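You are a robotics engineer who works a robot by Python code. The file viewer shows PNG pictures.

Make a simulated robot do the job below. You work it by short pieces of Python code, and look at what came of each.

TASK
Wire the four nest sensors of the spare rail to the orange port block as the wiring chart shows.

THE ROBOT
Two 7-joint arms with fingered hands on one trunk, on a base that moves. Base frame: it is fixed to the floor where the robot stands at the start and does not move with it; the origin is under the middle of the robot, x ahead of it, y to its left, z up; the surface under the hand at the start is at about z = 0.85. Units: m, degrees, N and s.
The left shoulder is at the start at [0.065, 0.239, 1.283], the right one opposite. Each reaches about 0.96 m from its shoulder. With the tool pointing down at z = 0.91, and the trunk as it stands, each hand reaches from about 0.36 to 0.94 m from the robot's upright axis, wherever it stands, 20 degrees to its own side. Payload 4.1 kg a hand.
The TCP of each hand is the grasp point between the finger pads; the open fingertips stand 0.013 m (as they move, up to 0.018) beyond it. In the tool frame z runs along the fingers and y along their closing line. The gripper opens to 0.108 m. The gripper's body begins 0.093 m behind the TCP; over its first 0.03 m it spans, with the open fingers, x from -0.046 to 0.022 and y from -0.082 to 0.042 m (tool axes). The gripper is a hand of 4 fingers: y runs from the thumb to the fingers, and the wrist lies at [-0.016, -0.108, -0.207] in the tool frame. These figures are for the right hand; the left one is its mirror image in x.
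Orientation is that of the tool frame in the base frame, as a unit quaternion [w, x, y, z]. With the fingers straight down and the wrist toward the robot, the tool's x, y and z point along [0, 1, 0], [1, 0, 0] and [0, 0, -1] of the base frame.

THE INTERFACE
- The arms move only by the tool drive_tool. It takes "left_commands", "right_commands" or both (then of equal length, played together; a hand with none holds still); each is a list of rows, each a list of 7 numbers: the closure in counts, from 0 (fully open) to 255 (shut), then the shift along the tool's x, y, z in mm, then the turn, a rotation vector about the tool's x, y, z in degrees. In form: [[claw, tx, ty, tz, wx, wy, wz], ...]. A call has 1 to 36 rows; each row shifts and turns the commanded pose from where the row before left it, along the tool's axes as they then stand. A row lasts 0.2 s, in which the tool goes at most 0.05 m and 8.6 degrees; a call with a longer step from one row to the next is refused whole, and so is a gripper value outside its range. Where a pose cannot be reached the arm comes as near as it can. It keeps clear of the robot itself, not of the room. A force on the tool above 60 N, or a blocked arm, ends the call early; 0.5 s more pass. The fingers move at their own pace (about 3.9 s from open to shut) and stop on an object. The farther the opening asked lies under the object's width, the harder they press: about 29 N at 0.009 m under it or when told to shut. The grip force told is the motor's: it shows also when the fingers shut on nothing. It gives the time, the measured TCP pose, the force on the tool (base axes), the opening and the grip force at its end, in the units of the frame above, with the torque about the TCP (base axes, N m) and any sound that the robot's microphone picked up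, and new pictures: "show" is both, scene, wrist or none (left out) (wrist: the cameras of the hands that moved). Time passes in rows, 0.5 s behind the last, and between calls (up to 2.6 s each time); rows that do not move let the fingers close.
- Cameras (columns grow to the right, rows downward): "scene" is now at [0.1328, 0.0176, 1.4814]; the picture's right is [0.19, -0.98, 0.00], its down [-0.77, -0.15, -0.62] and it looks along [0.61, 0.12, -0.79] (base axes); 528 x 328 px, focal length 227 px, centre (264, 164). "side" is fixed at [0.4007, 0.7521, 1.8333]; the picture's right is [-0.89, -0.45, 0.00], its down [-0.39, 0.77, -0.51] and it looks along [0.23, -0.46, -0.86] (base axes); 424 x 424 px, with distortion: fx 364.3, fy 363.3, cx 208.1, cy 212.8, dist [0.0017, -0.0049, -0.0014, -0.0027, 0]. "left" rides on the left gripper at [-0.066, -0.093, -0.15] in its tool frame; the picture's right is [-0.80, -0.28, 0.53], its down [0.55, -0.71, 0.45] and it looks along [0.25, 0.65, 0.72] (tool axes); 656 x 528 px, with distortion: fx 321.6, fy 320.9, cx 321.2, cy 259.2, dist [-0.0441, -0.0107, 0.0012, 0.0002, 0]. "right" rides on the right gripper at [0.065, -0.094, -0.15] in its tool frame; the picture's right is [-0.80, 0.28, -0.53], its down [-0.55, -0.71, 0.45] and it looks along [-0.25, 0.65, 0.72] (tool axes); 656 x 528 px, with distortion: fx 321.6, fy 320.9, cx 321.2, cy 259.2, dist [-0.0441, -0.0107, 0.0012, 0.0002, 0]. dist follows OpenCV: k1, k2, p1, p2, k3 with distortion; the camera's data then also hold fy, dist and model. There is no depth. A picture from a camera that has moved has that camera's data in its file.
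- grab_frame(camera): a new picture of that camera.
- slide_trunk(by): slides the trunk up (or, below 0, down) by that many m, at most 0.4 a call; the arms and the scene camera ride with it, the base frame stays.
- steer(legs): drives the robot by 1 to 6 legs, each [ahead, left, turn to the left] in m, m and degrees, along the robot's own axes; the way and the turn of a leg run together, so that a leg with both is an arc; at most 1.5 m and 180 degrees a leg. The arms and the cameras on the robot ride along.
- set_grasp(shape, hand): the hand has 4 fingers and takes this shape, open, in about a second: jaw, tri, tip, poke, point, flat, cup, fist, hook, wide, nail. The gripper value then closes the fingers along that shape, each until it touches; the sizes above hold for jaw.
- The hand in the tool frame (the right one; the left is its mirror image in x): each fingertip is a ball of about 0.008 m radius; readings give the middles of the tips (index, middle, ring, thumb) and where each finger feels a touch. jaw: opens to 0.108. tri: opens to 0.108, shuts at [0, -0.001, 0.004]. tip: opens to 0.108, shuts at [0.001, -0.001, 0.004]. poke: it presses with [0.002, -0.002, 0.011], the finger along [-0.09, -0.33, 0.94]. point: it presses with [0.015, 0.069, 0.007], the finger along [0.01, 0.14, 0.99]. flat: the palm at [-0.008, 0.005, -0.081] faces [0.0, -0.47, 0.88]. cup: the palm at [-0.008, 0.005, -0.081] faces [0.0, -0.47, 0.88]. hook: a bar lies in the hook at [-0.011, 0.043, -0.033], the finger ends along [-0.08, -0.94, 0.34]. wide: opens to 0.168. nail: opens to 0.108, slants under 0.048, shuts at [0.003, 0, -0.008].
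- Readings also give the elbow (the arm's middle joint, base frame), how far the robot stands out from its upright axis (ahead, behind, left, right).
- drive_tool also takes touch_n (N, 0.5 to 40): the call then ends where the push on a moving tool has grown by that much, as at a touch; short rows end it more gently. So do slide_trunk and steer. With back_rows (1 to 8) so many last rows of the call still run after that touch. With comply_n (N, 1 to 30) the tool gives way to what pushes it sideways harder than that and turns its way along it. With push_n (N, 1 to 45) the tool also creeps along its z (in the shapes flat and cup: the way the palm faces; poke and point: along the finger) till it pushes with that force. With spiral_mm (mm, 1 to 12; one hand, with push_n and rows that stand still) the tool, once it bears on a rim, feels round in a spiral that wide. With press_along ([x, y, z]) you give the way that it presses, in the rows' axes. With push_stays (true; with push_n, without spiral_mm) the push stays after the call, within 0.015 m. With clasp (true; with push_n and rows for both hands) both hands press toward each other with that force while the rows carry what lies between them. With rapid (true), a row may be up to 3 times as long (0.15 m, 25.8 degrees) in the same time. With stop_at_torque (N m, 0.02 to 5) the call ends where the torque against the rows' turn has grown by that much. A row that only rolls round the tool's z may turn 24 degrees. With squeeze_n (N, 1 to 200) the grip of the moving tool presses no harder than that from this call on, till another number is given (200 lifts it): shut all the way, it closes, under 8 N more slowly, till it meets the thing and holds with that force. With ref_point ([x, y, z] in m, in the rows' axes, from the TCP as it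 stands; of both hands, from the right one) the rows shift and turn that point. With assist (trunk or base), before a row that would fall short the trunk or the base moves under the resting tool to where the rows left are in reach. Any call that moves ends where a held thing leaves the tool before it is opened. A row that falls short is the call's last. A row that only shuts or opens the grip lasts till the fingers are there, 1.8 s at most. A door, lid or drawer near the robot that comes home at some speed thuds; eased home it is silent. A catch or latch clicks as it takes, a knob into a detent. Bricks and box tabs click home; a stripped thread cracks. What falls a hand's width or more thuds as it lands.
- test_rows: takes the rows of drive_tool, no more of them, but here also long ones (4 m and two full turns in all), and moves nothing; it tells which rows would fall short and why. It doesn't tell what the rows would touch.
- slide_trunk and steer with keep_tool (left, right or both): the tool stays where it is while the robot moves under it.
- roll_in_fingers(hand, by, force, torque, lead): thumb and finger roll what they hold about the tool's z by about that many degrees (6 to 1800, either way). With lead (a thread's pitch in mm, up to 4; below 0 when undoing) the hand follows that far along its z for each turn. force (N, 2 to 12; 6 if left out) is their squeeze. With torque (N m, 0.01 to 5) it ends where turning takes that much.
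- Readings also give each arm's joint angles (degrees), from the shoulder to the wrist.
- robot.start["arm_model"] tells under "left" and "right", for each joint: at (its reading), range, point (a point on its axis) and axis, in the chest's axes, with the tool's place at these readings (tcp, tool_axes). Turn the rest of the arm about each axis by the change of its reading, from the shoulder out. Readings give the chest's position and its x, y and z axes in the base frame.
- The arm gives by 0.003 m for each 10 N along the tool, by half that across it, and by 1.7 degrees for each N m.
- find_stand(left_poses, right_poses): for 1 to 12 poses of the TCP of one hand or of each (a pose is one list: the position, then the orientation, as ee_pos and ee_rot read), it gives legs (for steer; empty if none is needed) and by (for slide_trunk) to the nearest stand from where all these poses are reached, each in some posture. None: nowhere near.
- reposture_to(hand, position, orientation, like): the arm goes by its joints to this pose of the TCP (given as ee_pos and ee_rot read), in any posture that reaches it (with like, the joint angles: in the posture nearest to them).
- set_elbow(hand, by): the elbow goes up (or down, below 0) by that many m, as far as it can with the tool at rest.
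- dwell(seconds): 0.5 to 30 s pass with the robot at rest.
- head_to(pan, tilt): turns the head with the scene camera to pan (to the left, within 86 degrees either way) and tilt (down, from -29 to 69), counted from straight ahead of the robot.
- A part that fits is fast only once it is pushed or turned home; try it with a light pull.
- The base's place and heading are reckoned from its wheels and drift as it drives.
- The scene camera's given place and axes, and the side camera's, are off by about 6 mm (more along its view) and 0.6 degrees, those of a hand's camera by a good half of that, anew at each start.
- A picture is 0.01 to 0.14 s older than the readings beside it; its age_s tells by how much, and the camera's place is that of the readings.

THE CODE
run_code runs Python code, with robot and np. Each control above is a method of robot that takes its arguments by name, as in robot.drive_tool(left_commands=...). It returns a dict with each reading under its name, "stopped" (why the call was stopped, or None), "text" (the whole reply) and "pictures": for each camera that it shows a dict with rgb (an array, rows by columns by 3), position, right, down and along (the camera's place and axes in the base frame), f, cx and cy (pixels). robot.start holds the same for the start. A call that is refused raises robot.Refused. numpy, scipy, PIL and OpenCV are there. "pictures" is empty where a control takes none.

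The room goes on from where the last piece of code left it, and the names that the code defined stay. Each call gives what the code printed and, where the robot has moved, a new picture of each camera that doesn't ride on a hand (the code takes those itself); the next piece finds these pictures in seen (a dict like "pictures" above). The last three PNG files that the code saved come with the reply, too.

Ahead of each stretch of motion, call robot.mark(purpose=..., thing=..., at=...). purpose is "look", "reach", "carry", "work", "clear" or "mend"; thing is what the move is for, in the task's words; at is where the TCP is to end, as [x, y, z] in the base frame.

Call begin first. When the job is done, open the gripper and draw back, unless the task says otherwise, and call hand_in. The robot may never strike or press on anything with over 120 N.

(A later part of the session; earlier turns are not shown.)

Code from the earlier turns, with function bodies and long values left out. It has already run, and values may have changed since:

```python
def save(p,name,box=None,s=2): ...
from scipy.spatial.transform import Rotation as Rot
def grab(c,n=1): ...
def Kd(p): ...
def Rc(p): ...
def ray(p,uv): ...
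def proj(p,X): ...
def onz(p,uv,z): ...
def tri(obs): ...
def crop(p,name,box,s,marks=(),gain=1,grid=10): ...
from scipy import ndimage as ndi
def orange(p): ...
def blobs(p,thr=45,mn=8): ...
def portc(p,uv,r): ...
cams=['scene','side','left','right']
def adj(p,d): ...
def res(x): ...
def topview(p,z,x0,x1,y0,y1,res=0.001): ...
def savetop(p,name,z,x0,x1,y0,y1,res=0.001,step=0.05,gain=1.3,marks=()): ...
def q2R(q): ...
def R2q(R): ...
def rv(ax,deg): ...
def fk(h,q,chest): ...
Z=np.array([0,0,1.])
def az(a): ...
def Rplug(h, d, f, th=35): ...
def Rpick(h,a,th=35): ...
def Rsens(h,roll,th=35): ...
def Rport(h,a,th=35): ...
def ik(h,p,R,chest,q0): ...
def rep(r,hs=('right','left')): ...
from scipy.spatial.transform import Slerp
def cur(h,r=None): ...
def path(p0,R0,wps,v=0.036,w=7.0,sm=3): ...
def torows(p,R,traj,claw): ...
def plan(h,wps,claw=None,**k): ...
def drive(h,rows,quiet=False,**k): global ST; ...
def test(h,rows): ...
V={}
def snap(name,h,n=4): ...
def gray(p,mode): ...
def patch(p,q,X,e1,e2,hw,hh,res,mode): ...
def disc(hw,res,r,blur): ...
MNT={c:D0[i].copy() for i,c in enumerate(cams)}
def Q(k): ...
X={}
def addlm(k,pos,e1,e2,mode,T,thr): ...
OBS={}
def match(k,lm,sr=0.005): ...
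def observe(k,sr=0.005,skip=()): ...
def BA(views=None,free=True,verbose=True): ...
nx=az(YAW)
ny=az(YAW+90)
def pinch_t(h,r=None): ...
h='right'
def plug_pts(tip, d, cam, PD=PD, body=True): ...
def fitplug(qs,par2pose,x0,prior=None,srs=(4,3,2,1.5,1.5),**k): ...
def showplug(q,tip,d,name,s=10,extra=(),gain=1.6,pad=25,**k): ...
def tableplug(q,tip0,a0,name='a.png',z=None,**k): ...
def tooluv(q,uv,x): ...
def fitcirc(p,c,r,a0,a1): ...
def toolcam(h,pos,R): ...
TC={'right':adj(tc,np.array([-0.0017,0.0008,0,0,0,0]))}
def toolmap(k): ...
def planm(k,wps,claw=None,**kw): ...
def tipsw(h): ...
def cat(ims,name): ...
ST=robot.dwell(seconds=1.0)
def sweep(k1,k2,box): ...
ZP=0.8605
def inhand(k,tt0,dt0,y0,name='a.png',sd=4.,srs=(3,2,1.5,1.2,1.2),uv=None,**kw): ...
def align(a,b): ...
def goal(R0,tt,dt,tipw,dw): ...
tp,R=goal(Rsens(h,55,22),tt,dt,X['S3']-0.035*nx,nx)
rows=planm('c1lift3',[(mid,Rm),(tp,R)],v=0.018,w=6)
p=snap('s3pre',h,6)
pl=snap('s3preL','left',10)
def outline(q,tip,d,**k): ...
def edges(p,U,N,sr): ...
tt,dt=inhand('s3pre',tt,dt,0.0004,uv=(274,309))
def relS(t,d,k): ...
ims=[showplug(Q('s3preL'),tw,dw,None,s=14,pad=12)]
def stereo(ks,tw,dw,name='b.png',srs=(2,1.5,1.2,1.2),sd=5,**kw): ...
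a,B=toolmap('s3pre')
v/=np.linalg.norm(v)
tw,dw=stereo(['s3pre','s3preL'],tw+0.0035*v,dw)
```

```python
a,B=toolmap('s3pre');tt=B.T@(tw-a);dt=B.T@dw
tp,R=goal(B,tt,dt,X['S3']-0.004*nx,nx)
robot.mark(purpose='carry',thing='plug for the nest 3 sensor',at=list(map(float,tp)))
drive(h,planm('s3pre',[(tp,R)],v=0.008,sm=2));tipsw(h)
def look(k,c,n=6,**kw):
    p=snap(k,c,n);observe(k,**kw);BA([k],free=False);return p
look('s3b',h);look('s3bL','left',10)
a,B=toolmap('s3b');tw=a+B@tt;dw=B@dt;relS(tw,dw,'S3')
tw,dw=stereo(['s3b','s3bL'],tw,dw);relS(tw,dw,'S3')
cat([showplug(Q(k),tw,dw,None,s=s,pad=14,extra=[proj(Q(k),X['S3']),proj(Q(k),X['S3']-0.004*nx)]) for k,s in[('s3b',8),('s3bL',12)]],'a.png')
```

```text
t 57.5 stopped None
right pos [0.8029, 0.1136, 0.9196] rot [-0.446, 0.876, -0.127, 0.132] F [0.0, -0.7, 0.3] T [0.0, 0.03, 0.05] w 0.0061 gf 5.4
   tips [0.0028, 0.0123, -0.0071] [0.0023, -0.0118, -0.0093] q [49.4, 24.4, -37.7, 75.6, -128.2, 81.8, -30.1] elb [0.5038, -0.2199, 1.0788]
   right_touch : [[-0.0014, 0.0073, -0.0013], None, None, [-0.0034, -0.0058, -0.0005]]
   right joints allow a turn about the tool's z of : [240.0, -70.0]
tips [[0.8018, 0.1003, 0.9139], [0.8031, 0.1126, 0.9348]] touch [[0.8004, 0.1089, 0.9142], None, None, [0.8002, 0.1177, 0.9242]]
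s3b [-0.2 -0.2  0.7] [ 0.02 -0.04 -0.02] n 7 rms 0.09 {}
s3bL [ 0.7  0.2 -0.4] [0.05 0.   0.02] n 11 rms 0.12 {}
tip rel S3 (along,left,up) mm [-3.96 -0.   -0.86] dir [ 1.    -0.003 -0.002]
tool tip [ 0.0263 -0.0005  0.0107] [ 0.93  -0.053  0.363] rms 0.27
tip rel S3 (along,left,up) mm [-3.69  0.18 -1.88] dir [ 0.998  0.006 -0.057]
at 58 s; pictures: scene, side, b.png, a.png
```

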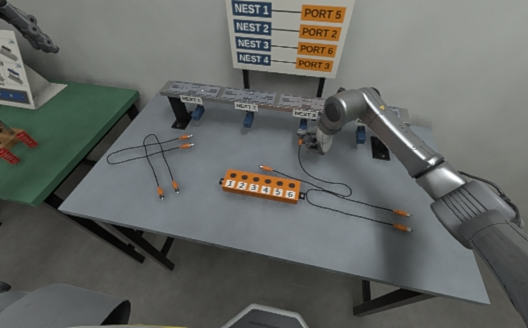

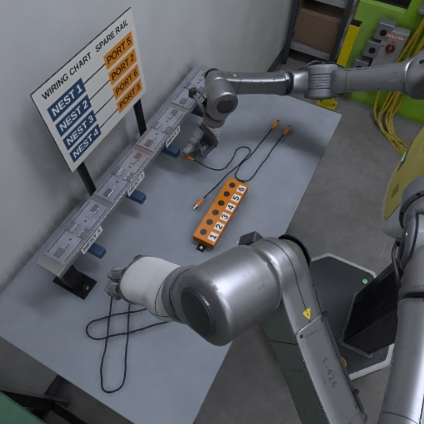

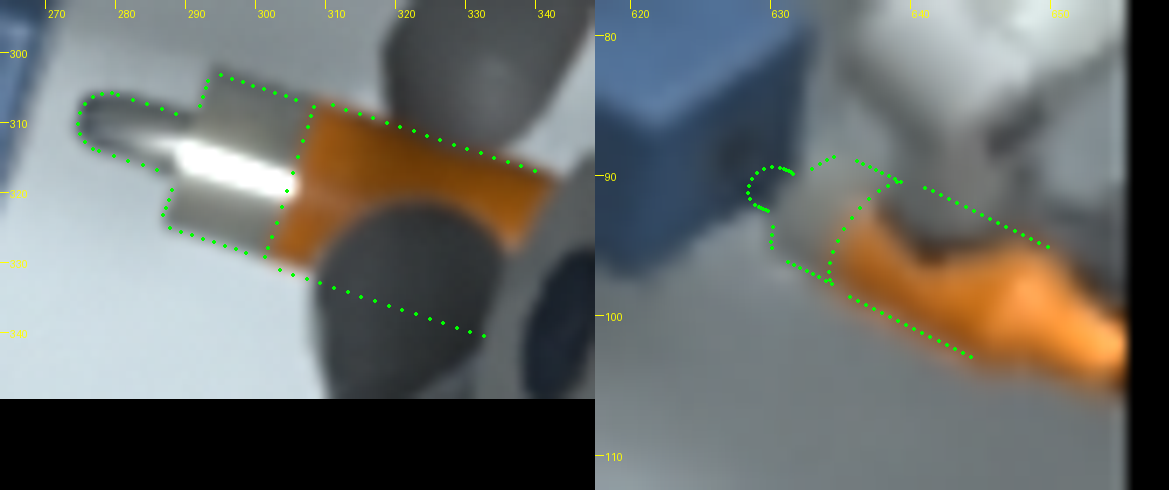

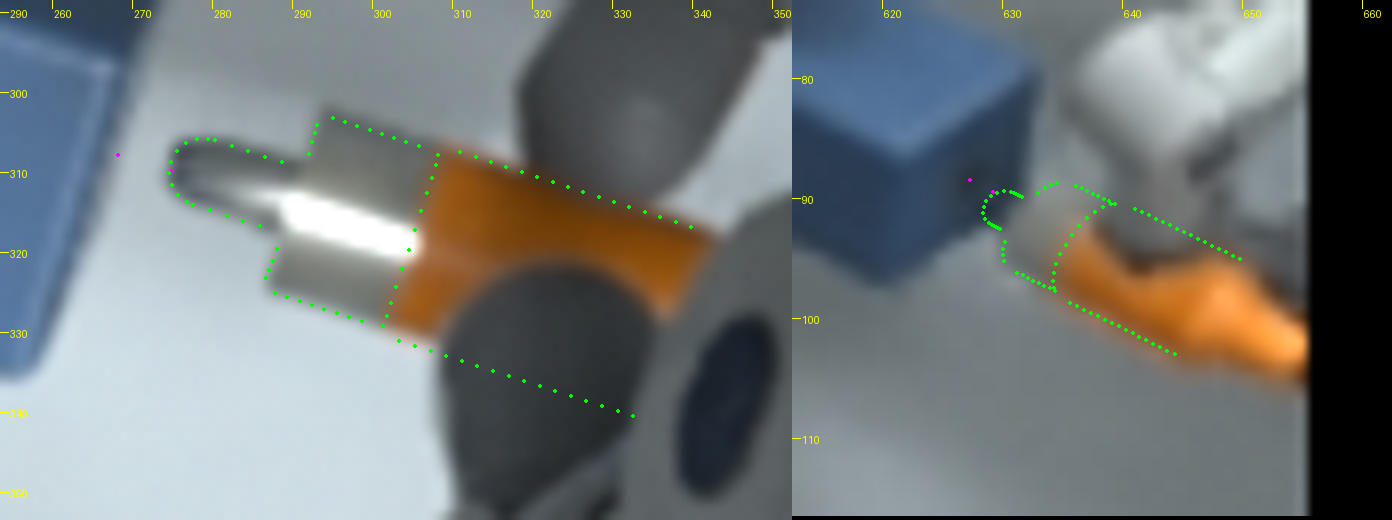

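```python
a,B=toolmap('s3b');c=a+0.0014*Z-0.0002*ny
robot.mark(purpose='work',thing='plug into the nest 3 sensor',at=list(map(float,c+0.013*nx)))
drive(h,planm('s3b',[(c+0.002*nx,B,0.0015),(c+0.0135*nx,B,0.001)],sm=1),touch_n=3.5);tipsw(h)
look('s3c',h);look('s3cL','left',10)
a,B=toolmap('s3c');tw=a+B@tt;dw=B@dt;relS(tw,dw,'S3')
cat([showplug(Q(k),tw,dw,None,s=s,pad=14,extra=[proj(Q(k),X['S3'])]) for k,s in[('s3c',8),('s3cL',12)]],'a.png')
```

```text
t 60.2 stopped stopped in row 11 (right hand): the force on the tool changed by as much as was asked; the commanded pose now lies on the row's line, as far along as the tool got
right pos [0.8105, 0.1133, 0.9208] rot [-0.446, 0.876, -0.127, 0.132] F [-1.1, 0.9, -0.4] T [-0.01, 0.0, -0.03] w 0.0062 gf 10.6
   tips [0.0028, 0.0123, -0.0071] [0.0023, -0.0118, -0.0093] q [50.2, 24.1, -37.6, 73.8, -127.9, 81.4, -31.0] elb [0.5046, -0.2179, 1.0835]
   right_touch : [[-0.0012, 0.007, -0.0007], None, None, [-0.0033, -0.0065, -0.0015]]
   right joints allow a turn about the tool's z of : [250.0, -70.0]
   stopped in row 11 (right hand) : the force on the tool changed by as much as was asked; the commanded pose now lies on the row's line, as far along as the tool got
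tips [[0.8094, 0.1, 0.9151], [0.8107, 0.1123, 0.936]] touch [[0.8084, 0.1092, 0.9154], None, None, [0.8076, 0.117, 0.9266]]
s3c [0.1 0.3 1.2] [ 0.01  0.02 -0.01] n 5 rms 0.09 {}
s3cL [ 0.2  0.4 -0.1] [ 0.03 -0.04  0.02] n 10 rms 0.06 {}
tip rel S3 (along,left,up) mm [3.27 0.03 0.9 ] dir [ 1.    -0.004  0.002]
at 60 s; pictures: scene, side, a.png
```

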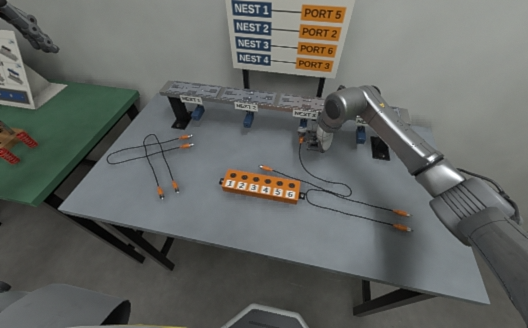

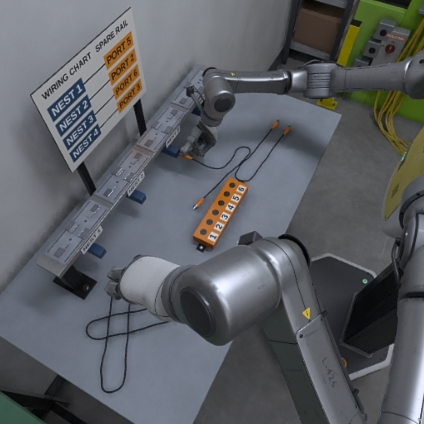

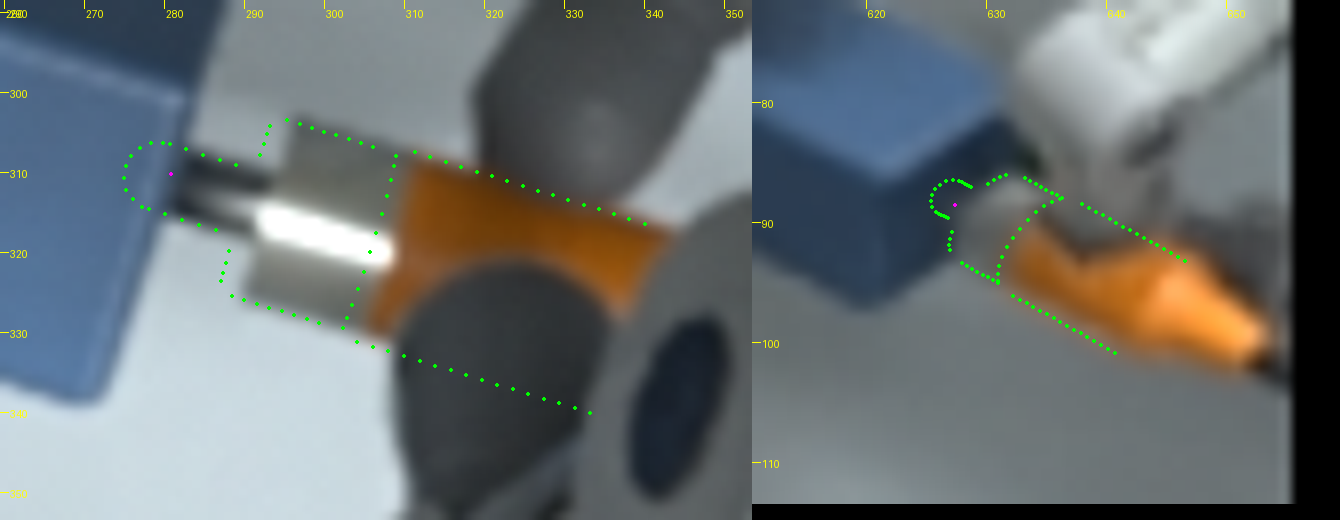

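```python
a,B=toolmap('s3c')
rows=[[255,0,0,0,0,0,0]]*3+planm('s3c',[(a+0.005*nx,B,0.0006)],sm=1)
drive(h,rows,touch_n=8,squeeze_n=18);tipsw(h)
def chk(k,h,S,other=None):
    look(k,h);vs=[(k,8)]
    if other: look(k+'O',other,8);vs.append((k+'O',12))
    a,B=toolmap(k);tw=a+B@tt;dw=B@dt;relS(tw,dw,S)
    cat([showplug(Q(v),tw,dw,None,s=s,pad=14,extra=[proj(Q(v),X[S])]) for v,s in vs],'a.png')
chk('s3d',h,'S3','left')
```

```text
t 63.3 stopped None
right pos [0.8128, 0.114, 0.9207] rot [-0.446, 0.877, -0.127, 0.129] F [-7.9, -1.1, -1.7] T [-0.01, 0.02, -0.02] w 0.0064 gf 17.6
   tips [0.0028, 0.0123, -0.0071] [0.0023, -0.0118, -0.0093] q [50.6, 23.9, -37.6, 72.7, -127.6, 81.3, -31.6] elb [0.5083, -0.2156, 1.0843]
   right_touch : [[-0.0022, 0.0075, -0.0001], None, None, [-0.0035, -0.0061, -0.0011]]
   right joints allow a turn about the tool's z of : [250.0, -70.0]
tips [[0.8117, 0.1007, 0.915], [0.8131, 0.113, 0.9359]] touch [[0.8099, 0.1104, 0.9144], None, None, [0.8098, 0.1178, 0.9259]]
s3d [-0.1  0.3  0.6] [0.06 0.01 0.01] n 5 rms 0.08 {}
s3dO [0.9 0.3 0.8] [ 0.06 -0.08 -0.03] n 10 rms 0.05 {}
tip rel S3 (along,left,up) mm [4.68 0.34 0.7 ] dir [ 1.    -0.003 -0.002]
at 63 s; pictures: scene, side, a.png
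```

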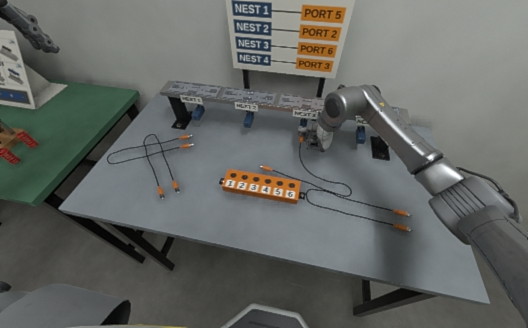

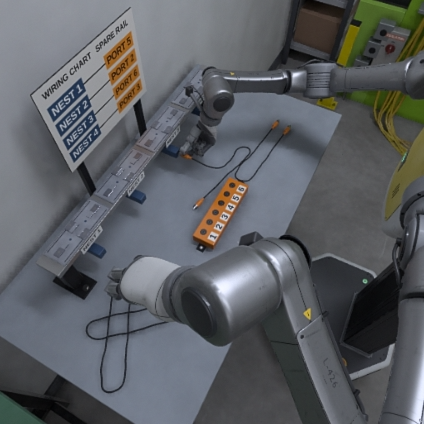

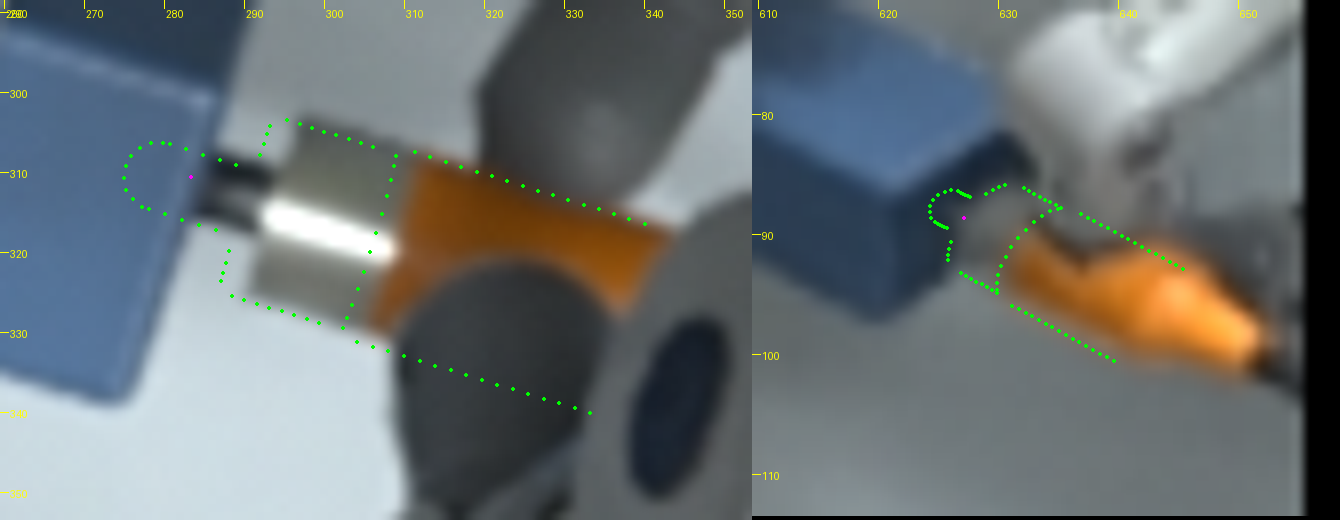

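```python
a,B=toolmap('s3d');c=a-0.0005*Z-0.0003*ny
drive(h,planm('s3d',[(c+0.001*nx,B,0.0006),(c+0.006*nx,B,0.0006)],sm=1),touch_n=7,squeeze_n=24);tipsw(h)
chk('s3e',h,'S3','left')
```

```text
t 66.3 stopped None
right pos [0.8182, 0.1137, 0.9203] rot [-0.446, 0.877, -0.127, 0.129] F [-10.2, -0.3, -0.6] T [-0.01, -0.01, -0.01] w 0.0059 gf 23.8
   tips [0.0028, 0.0123, -0.0071] [0.0026, -0.0117, -0.0092] q [51.1, 23.5, -37.6, 71.1, -127.4, 80.8, -32.4] elb [0.5107, -0.2131, 1.0856]
   right_touch : [[-0.0018, 0.0074, -0.0006], None, None, [-0.0038, -0.0058, -0.0011]]
   right joints allow a turn about the tool's z of : [250.0, -70.0]
   heard : snap
tips [[0.8171, 0.1004, 0.9146], [0.8188, 0.1126, 0.9354]] touch [[0.8155, 0.1096, 0.9144], None, None, [0.8149, 0.1175, 0.9252]]
s3e [-0.3 -0.4  0.4] [-0.    0.06 -0.04] n 4 rms 0.08 {}
s3eO [0.9 0.4 0.7] [ 0.06 -0.07 -0.03] n 10 rms 0.06 {}
tip rel S3 (along,left,up) mm [10.65  1.11 -0.1 ] dir [ 1.    -0.003 -0.003]
at 66 s; pictures: scene, side, a.png
```

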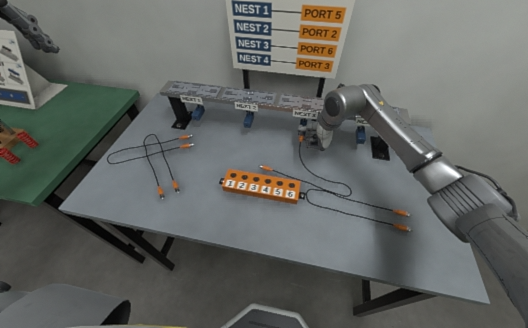

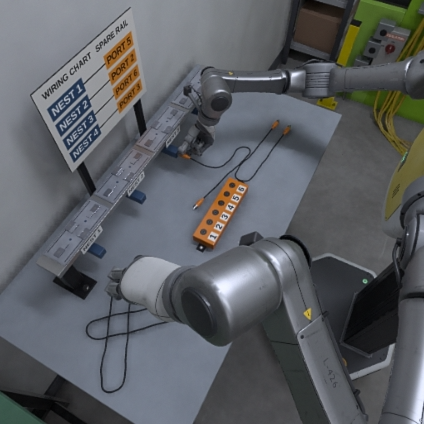

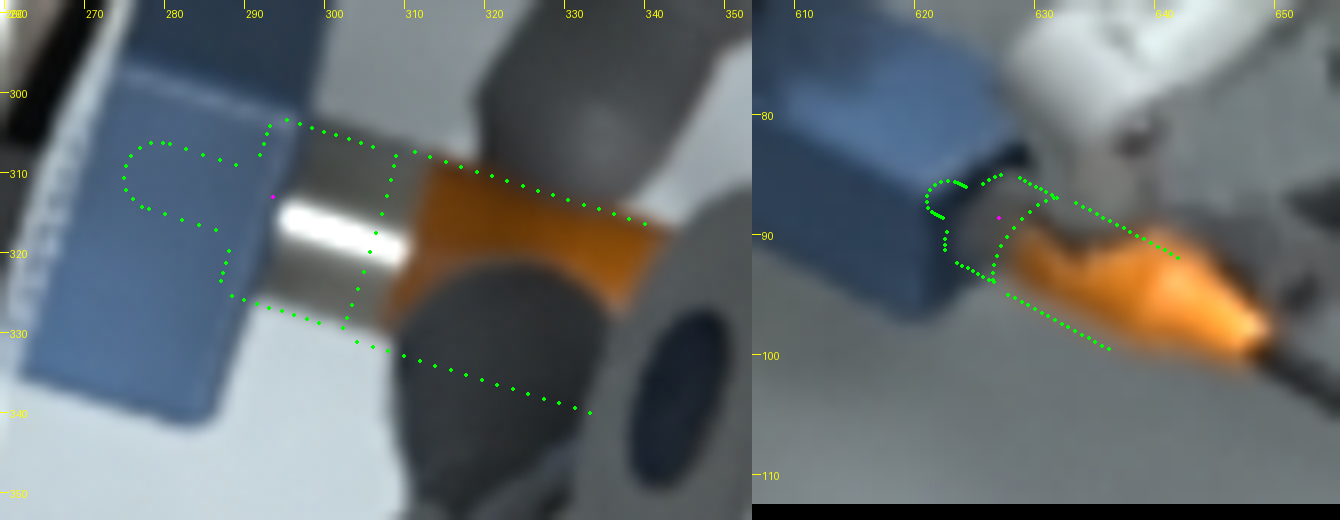

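```python
a,B=toolmap('s3e')
def steps(B,d,mm,claw=255): return [[claw]+[float(x) for x in B.T@d*m]+[0,0,0] for m in mm]
drive(h,steps(B,nx,[0.4,0.4,0,-1.5,-1.5,-1,-0.7,-0.5,0,0,0]));
chk('s3f',h,'S3')
look('s3fL','left',8)
savetop(Q('s3fL'),'b.png',ZP,0.62,0.76,0.14,0.29,res=0.00015,step=0.01)
```

```text
t 69.0 stopped None
right pos [0.8165, 0.1138, 0.9211] rot [-0.445, 0.877, -0.127, 0.131] F [1.7, 0.4, -0.6] T [-0.03, -0.02, -0.01] w 0.0045 gf 22.5
   tips [0.0025, 0.0111, -0.0076] [0.0014, -0.0109, -0.0079] q [50.9, 23.8, -37.7, 72.0, -127.6, 80.9, -31.9] elb [0.5081, -0.2126, 1.0845]
   left_mean force : [-0.18, -0.06, -0.05]
   right_mean force : [1.81, -0.78, -0.61]
   right_touch : [[-0.0005, 0.0067, -0.0006], None, None, [-0.0021, -0.0062, -0.0005]]
   right joints allow a turn about the tool's z of : [250.0, -70.0]
s3f [0.2 0.2 0.3] [-0.01  0.01 -0.07] n 4 rms 0.08 {}
tip rel S3 (along,left,up) mm [ 9.96  0.37 -0.06] dir [ 1.    -0.005 -0.   ]
s3fL [-0.2  0.1 -1.2] [-0.04 -0.09  0.01] n 10 rms 0.05 {}
at 69 s; pictures: scene, side, a.png, b.png
```

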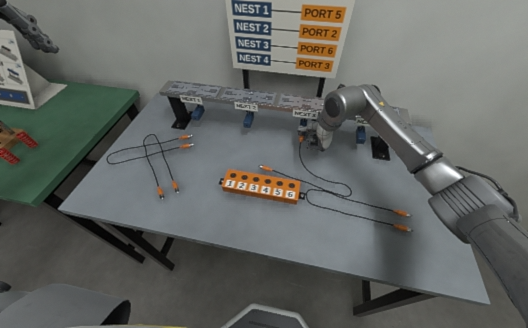

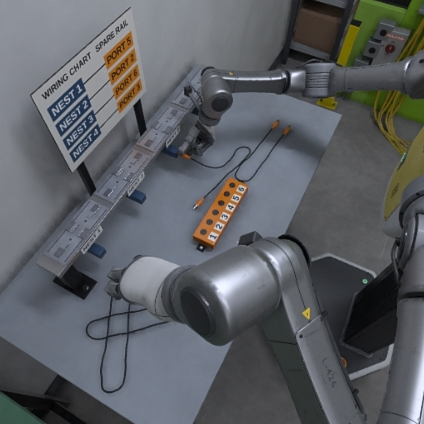

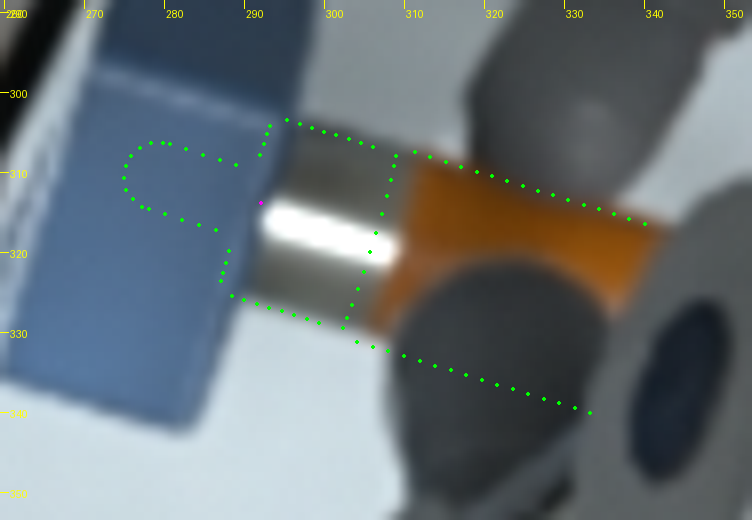

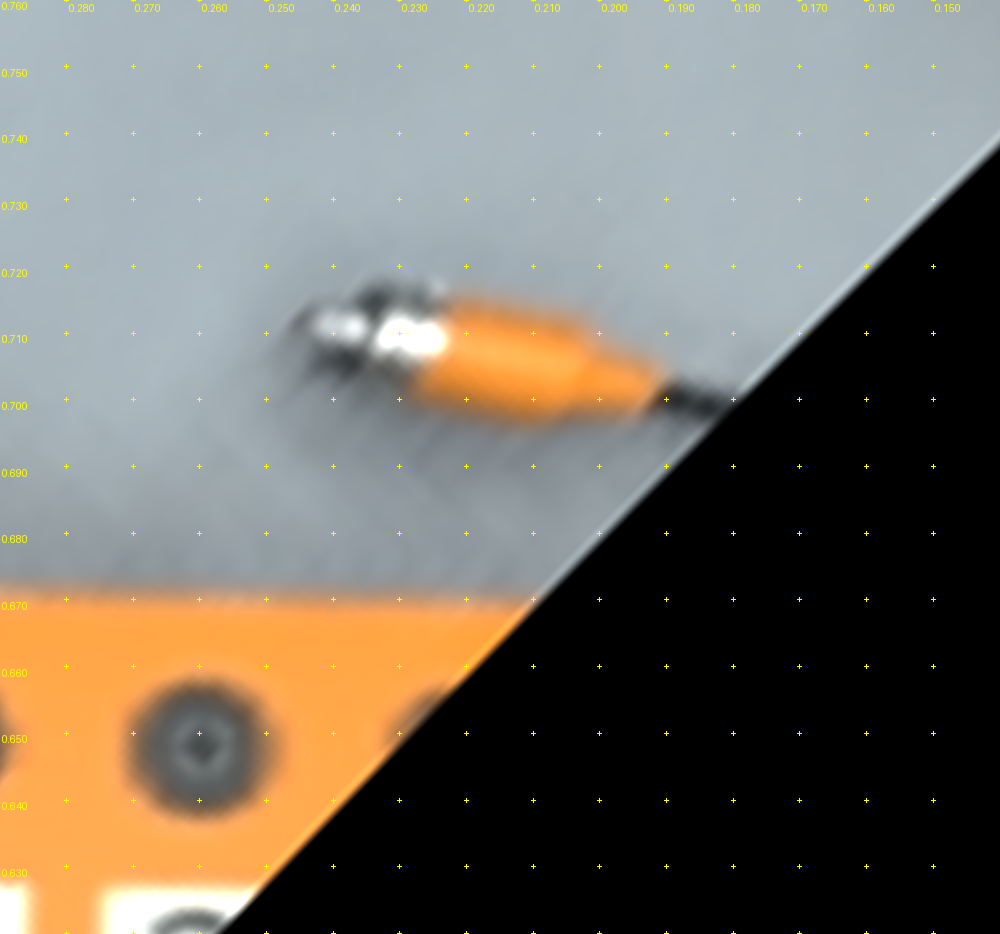

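```python
a,B=toolmap('s3f')
robot.mark(purpose='clear',thing='plug in the nest 3 sensor',at=list(map(float,a-0.03*B[:,2])))
drive(h,[[203,0,0,0,0,0,0]],quiet=True);print(ST['right_width'],ST['stopped'])
R=Rpick(h,81,22);y=R[:,1];g=np.array([0.7053,0.217,ZP+0.032])+0.0155*y
tp=g-R@np.array([-0.0015,-0.001,0.0035])
sl=Slerp([0,1],Rot.from_matrix([B,R]))
rows=planm('s3f',[(a-0.025*B[:,2],B,0.012),(np.array([0.765,0.105,0.975]),sl(0.25).as_matrix()),(np.array([0.735,0.17,0.96]),sl(0.7).as_matrix()),(tp,R)],claw=[203,203,132],v=0.025,w=7.5)
test(h,rows)
robot.mark(purpose='reach',thing='other plug of the nest 3 cable',at=list(map(float,tp)))
drive(h,rows);tipsw(h)
p=look('c2pre',h);crop(p,'b.png',(0,0,656,528),2,gain=1.4,grid=50)
```

```text
0.021 None
19 rows: every row is in reach
right fingertips at the last pose, as now bent (base frame): [[0.74, 0.212, 0.9], [0.714, 0.189, 0.937], [0.708, 0.169, 0.94], [0.701, 0.216, 0.901]]
t 75.0 stopped None
right pos [0.7214, 0.2163, 0.894] rot [-0.124, 0.745, 0.64, 0.141] F [0.1, 0.7, 1.5] T [-0.01, 0.03, -0.05] w 0.0518 gf 0.0
   tips [-0.0004, 0.0336, -0.0058] [-0.0023, -0.0342, -0.0072] q [63.0, 23.8, -70.0, 91.9, -151.7, 69.3, -79.1] elb [0.5472, -0.1857, 1.1402]
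   right joints allow a turn about the tool's z of : [280.0, -190.0]
tips [[0.7543, 0.2088, 0.8991], [0.6869, 0.2167, 0.9]] touch []
c2pre [ 0.7  0.1 -0.4] [ 0.06  0.03 -0.01] n 5 rms 0.05 {}
at 75 s; pictures: scene, side, b.png
```

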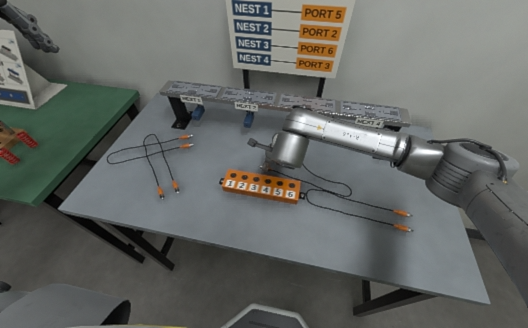

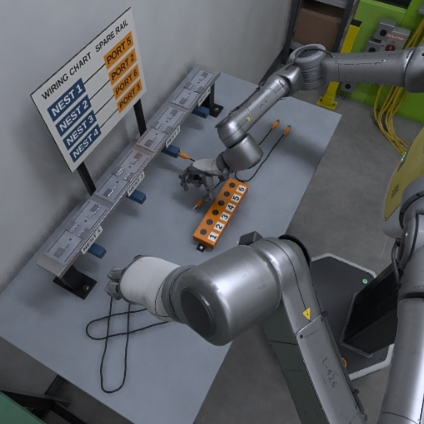

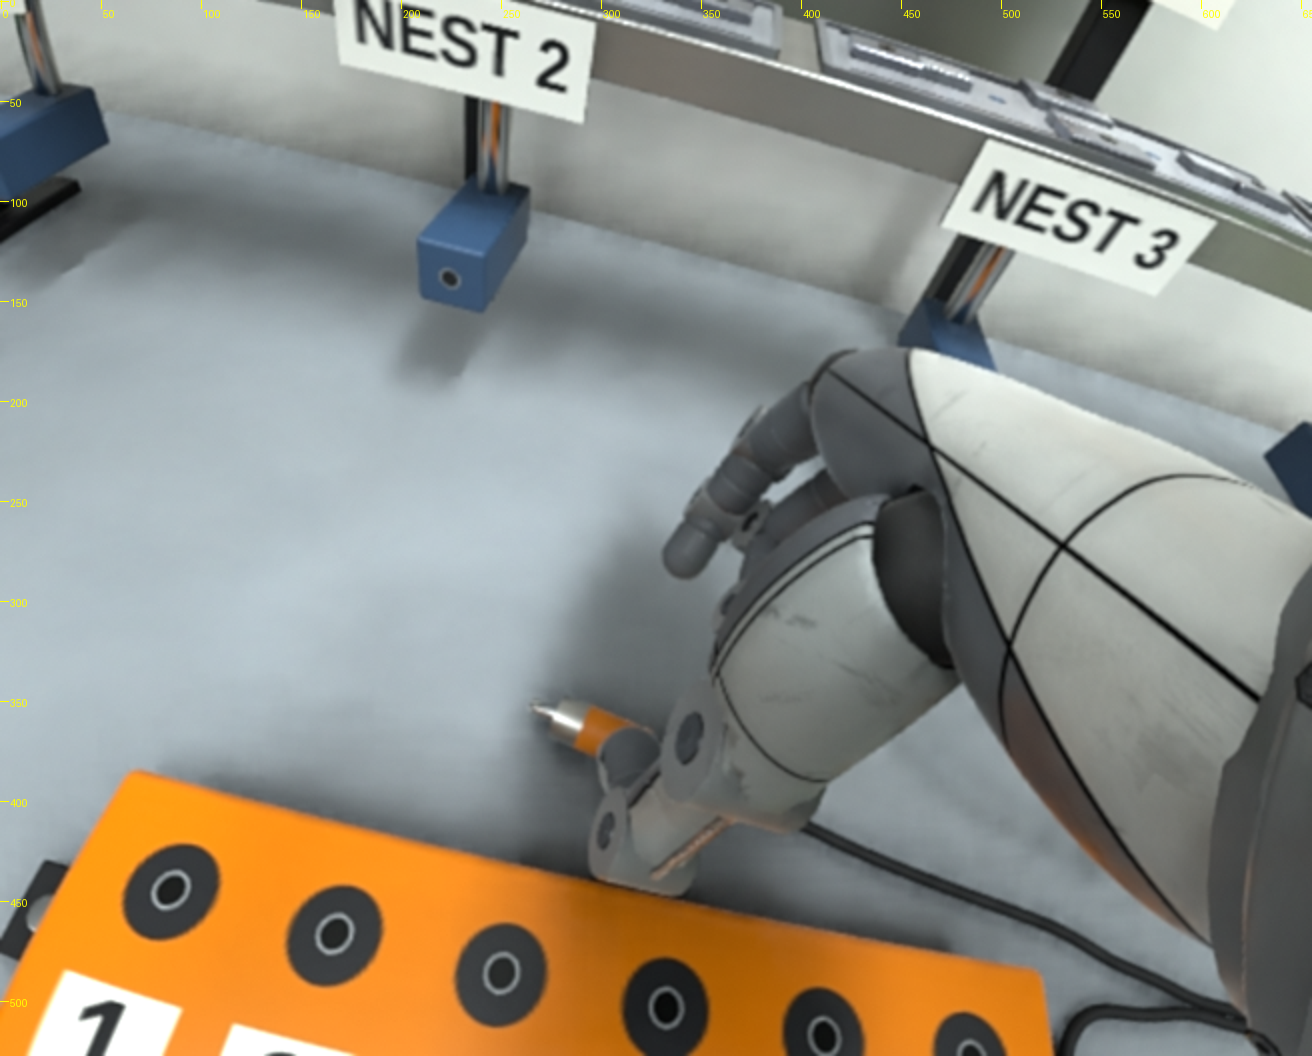

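```python
q=Q('c2pre');print(OBS['c2pre'].keys())
tip,a1=tableplug(q,onz(q,(264.5,352),ZP),81,'a.png');print('grip',tip-0.03*az(a1))
def tooluv(h,uv,x):
    o,v=ray(TC[h],uv);return (o+v*(x-o[0])/v[0]).round(4)
for x in(0.004,0.007): print('IP now',tooluv(h,(303,414),x-0.002),'IP 25mm',tooluv(h,(304,389),x),'IP tip shape',tooluv(h,(307,372),x))
ps=grab('side',8);pl=look('c2preL','left',8)
cat([crop(ps,None,(155,135,225,225),10,gain=1.6),crop(pl,None,(566,110,656,210),9,gain=1.6,marks=proj(Q('c2preL'),[tip,tip-0.018*az(a1)]))],'b.png')
print(onz(q,(300,438),0.8845),onz(q,(100,394),0.8845))
```

```text
dict_keys(['P1', 'P2', 'S2', 'LA3', 'LB3'])
plug tip [0.7113 0.2444 0.8605] az 77.9 rms 0.25
grip [0.70494921 0.21507672 0.8605    ]
IP now [ 0.002  -0.0527 -0.0154] IP 25mm [ 0.004  -0.0419 -0.0126] IP tip shape [ 0.004  -0.0329 -0.0099]
IP now [ 0.005  -0.0546 -0.0215] IP 25mm [ 0.007  -0.0443 -0.0191] IP tip shape [ 0.007  -0.0357 -0.0164]
c2preL [-0.2  0.1 -1.3] [-0.05 -0.08  0.  ] n 10 rms 0.06 {}
[0.66198002 0.21614552 0.8845    ] [0.66216937 0.31571406 0.8845    ]
at 75 s; pictures: a.png, b.png
```

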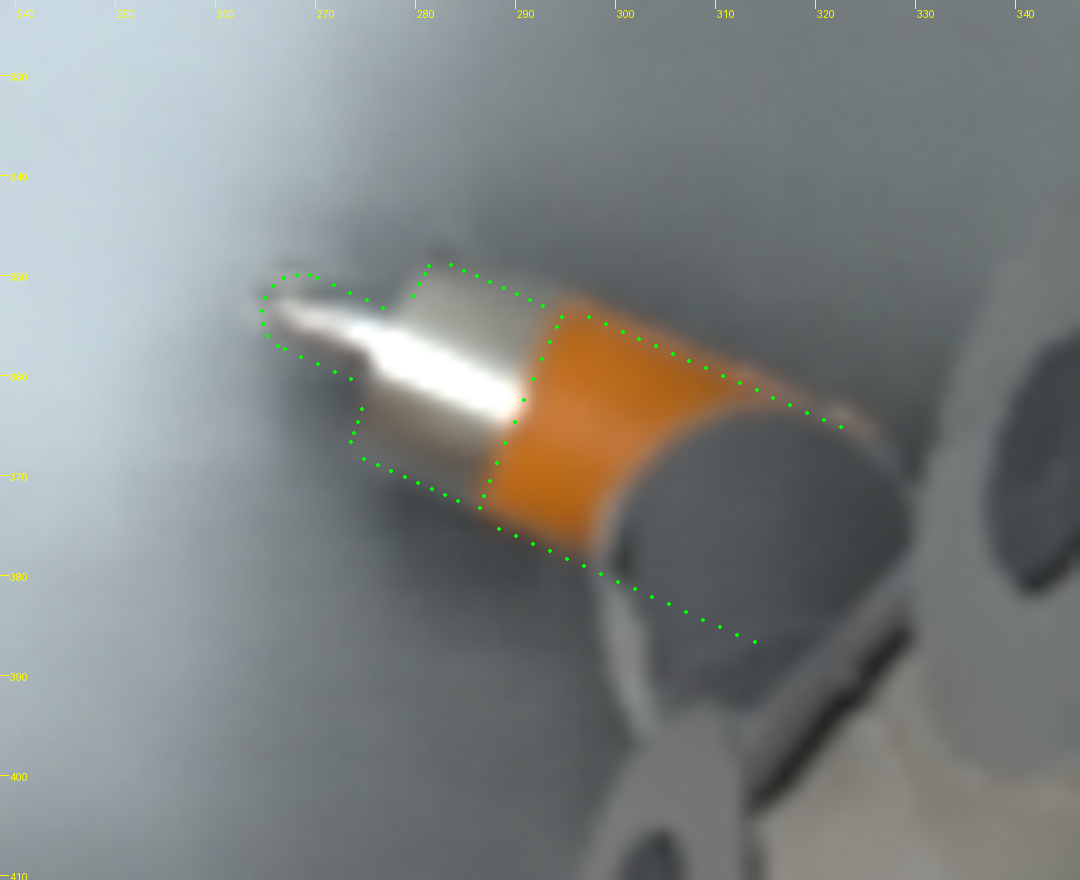

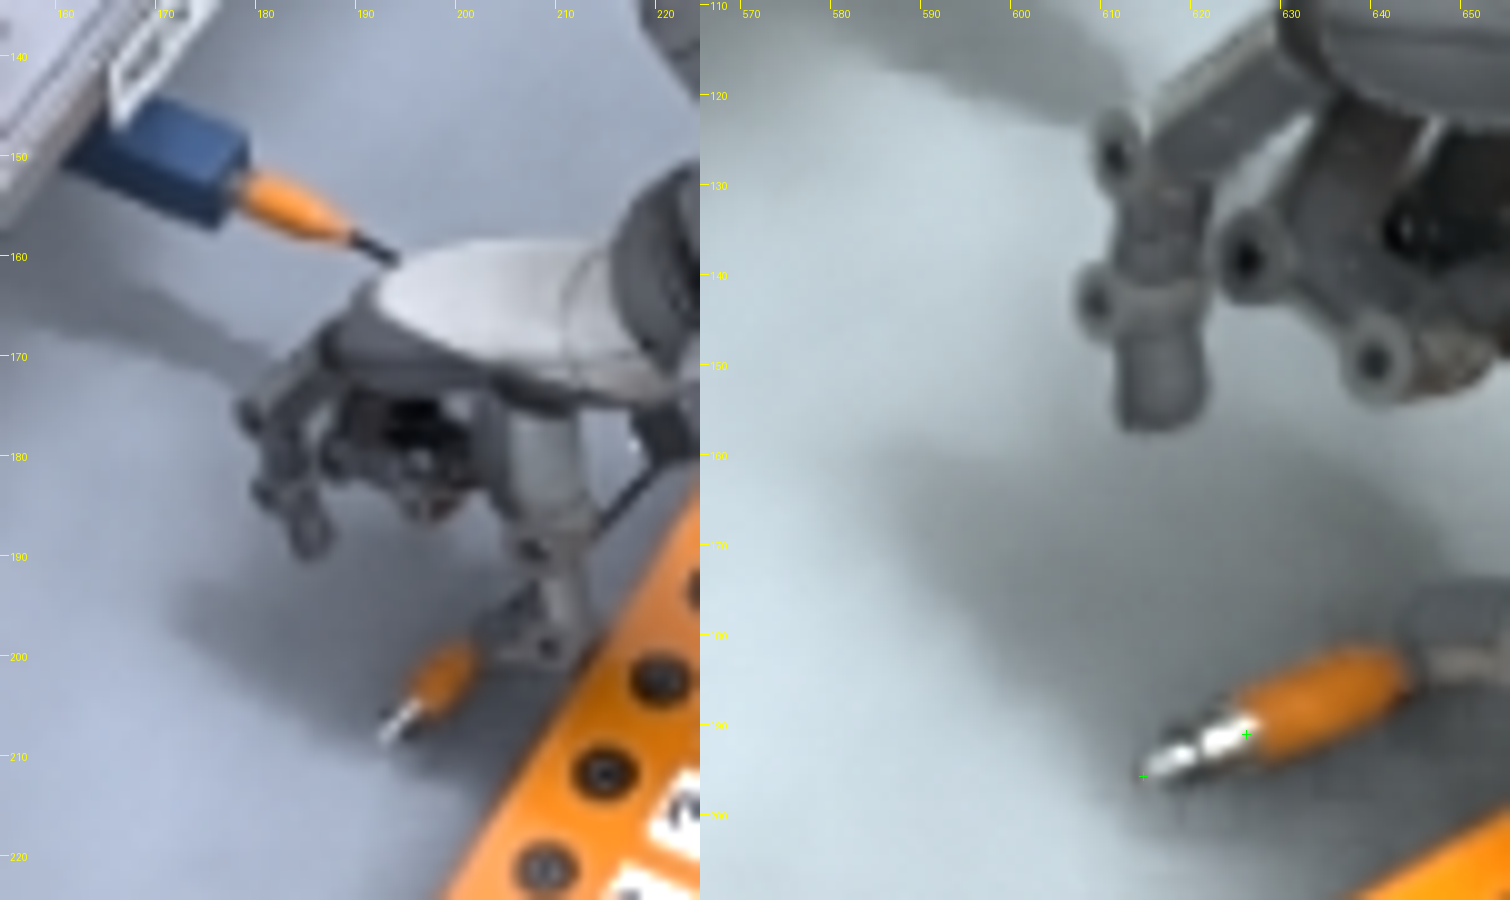

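```python
a,B=toolmap('c1down3');ZB=(a+B@pinch_t(h,V['c1down3']['st']))[2];print('ball height at touch',ZB)
a,B=toolmap('c2pre');th=np.array(ST['right_fingertips'][3]);print('thumb map',a+B@th,(a-cur(h)[0]))
R=Rpick(h,79,22);y=R[:,1];g=tip-0.031*az(a1)
def at(lat,dz): return np.array([g[0],g[1],ZB+0.0006+dz])+lat*y-R@th
rows=planm('c2pre',[(at(-0.0125,0.025),R,0.005),(at(-0.0125,0.008),R,0.004),(at(-0.004,0.002),R,0.003)],sm=1)
robot.mark(purpose='reach',thing='other plug of the nest 3 cable',at=list(map(float,at(-0.016,0))))
drive(h,rows,touch_n=3);tipsw(h)
p=look('c2b',h);crop(p,'b.png',(200,240,420,470),4,gain=1.6,grid=50)
```

```text
ball height at touch 0.8631511771778273
thumb map [0.68424452 0.21602382 0.90357444] [-0.00265268 -0.00068751  0.00356129]
t 78.0 stopped None
right pos [0.7382, 0.2135, 0.8559] rot [-0.118, 0.758, 0.625, 0.148] F [0.4, 0.1, 0.6] T [-0.02, 0.02, 0.01] w 0.0518 gf 0.0
   tips [-0.0004, 0.0336, -0.0058] [-0.0023, -0.0342, -0.0072] q [61.0, 21.7, -71.3, 85.9, -155.1, 65.9, -77.7] elb [0.5414, -0.1762, 1.1268]
   right joints allow a turn about the tool's z of : [130.0, -170.0]
tips [[0.7707, 0.2046, 0.8613], [0.7037, 0.2153, 0.8615]] touch []
c2b [0.4 1.4 0.9] [ 0.08  0.05 -0.09] n 3 rms 0.02 {}
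at 78 s; pictures: scene, side, b.png
```

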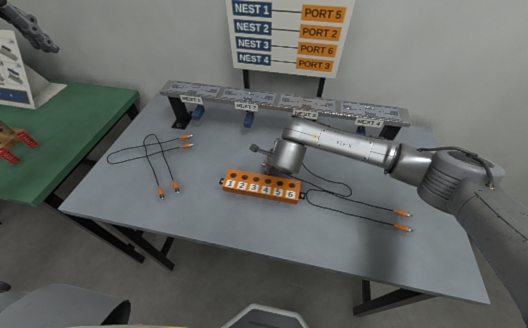

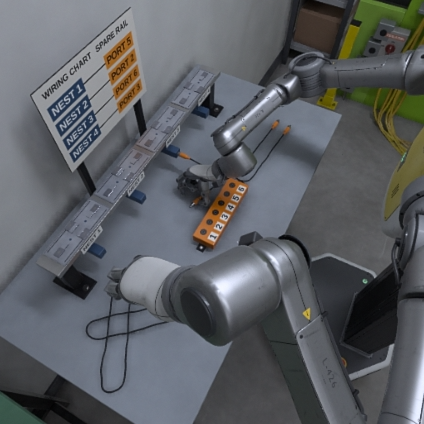

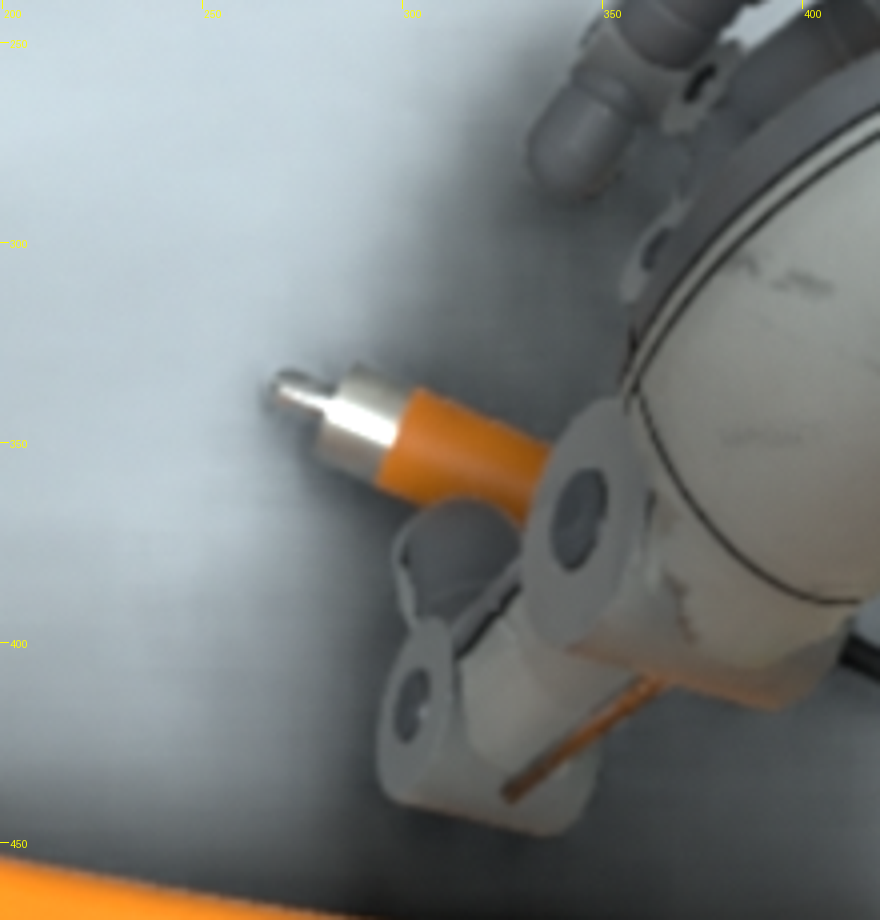

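```python
q=Q('c2b');tip,a1=tableplug(q,onz(q,(265.5,335),ZP),75,'a.png');g=tip-0.031*az(a1);print('grip',g)
PT={'right':np.array([0.0015,0,-0.0084]),'left':np.array([-0.0015,0,-0.0084])}
R=Rpick(h,a1-0.5,22);y=R[:,1];a,B=toolmap('c2b')
c=np.array([g[0],g[1],ZB])+0.004*y-R@PT[h]
print(c,a)
rows=[[196,0,0,0.05,0,0,0]]+planm('c2b',[(c+0.003*Z,R,0.003),(c-0.004*Z,R,0.0008)],claw=196,sm=1)
drive(h,rows,touch_n=3);tipsw(h)
p=look('c2c',h);crop(p,'b.png',(200,240,420,470),4,gain=1.6,grid=50)
```

```text
plug tip [0.7244 0.2408 0.8605] az 73.1 rms 0.35
grip [0.71537483 0.21114684 0.8605    ]
[0.71971715 0.21162378 0.85480092] [0.73630024 0.21249423 0.85976301]
t 81.9 stopped stopped in row 13 (right hand): the force on the tool changed by as much as was asked; the commanded pose now lies on the row's line, as far along as the tool got
right pos [0.7227, 0.2116, 0.851] rot [-0.114, 0.791, 0.581, 0.154] F [0.7, -0.5, 0.8] T [-0.01, 0.0, -0.01] w 0.0262 gf 0.0
   tips [0.001, 0.0206, -0.0082] [-0.0003, -0.0213, -0.0091] q [58.9, 20.1, -70.5, 88.6, -159.0, 73.1, -71.4] elb [0.5342, -0.1698, 1.1091]
   right_touch : [[-0.0044, 0.0169, 0.0], None, None, None]
   right joints allow a turn about the tool's z of : [250.0, -190.0]
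   stopped in row 13 (right hand) : the force on the tool changed by as much as was asked; the commanded pose now lies on the row's line, as far along as the tool got
tips [[0.7417, 0.2034, 0.8589], [0.7013, 0.2144, 0.8593]] touch [[0.7376, 0.2027, 0.8493], None, None, None]
c2c [-0.3 -0.4 -0.4] [-0.03  0.02 -0.  ] n 1 rms 0.00 {}
at 82 s; pictures: scene, side, a.png, b.png
```

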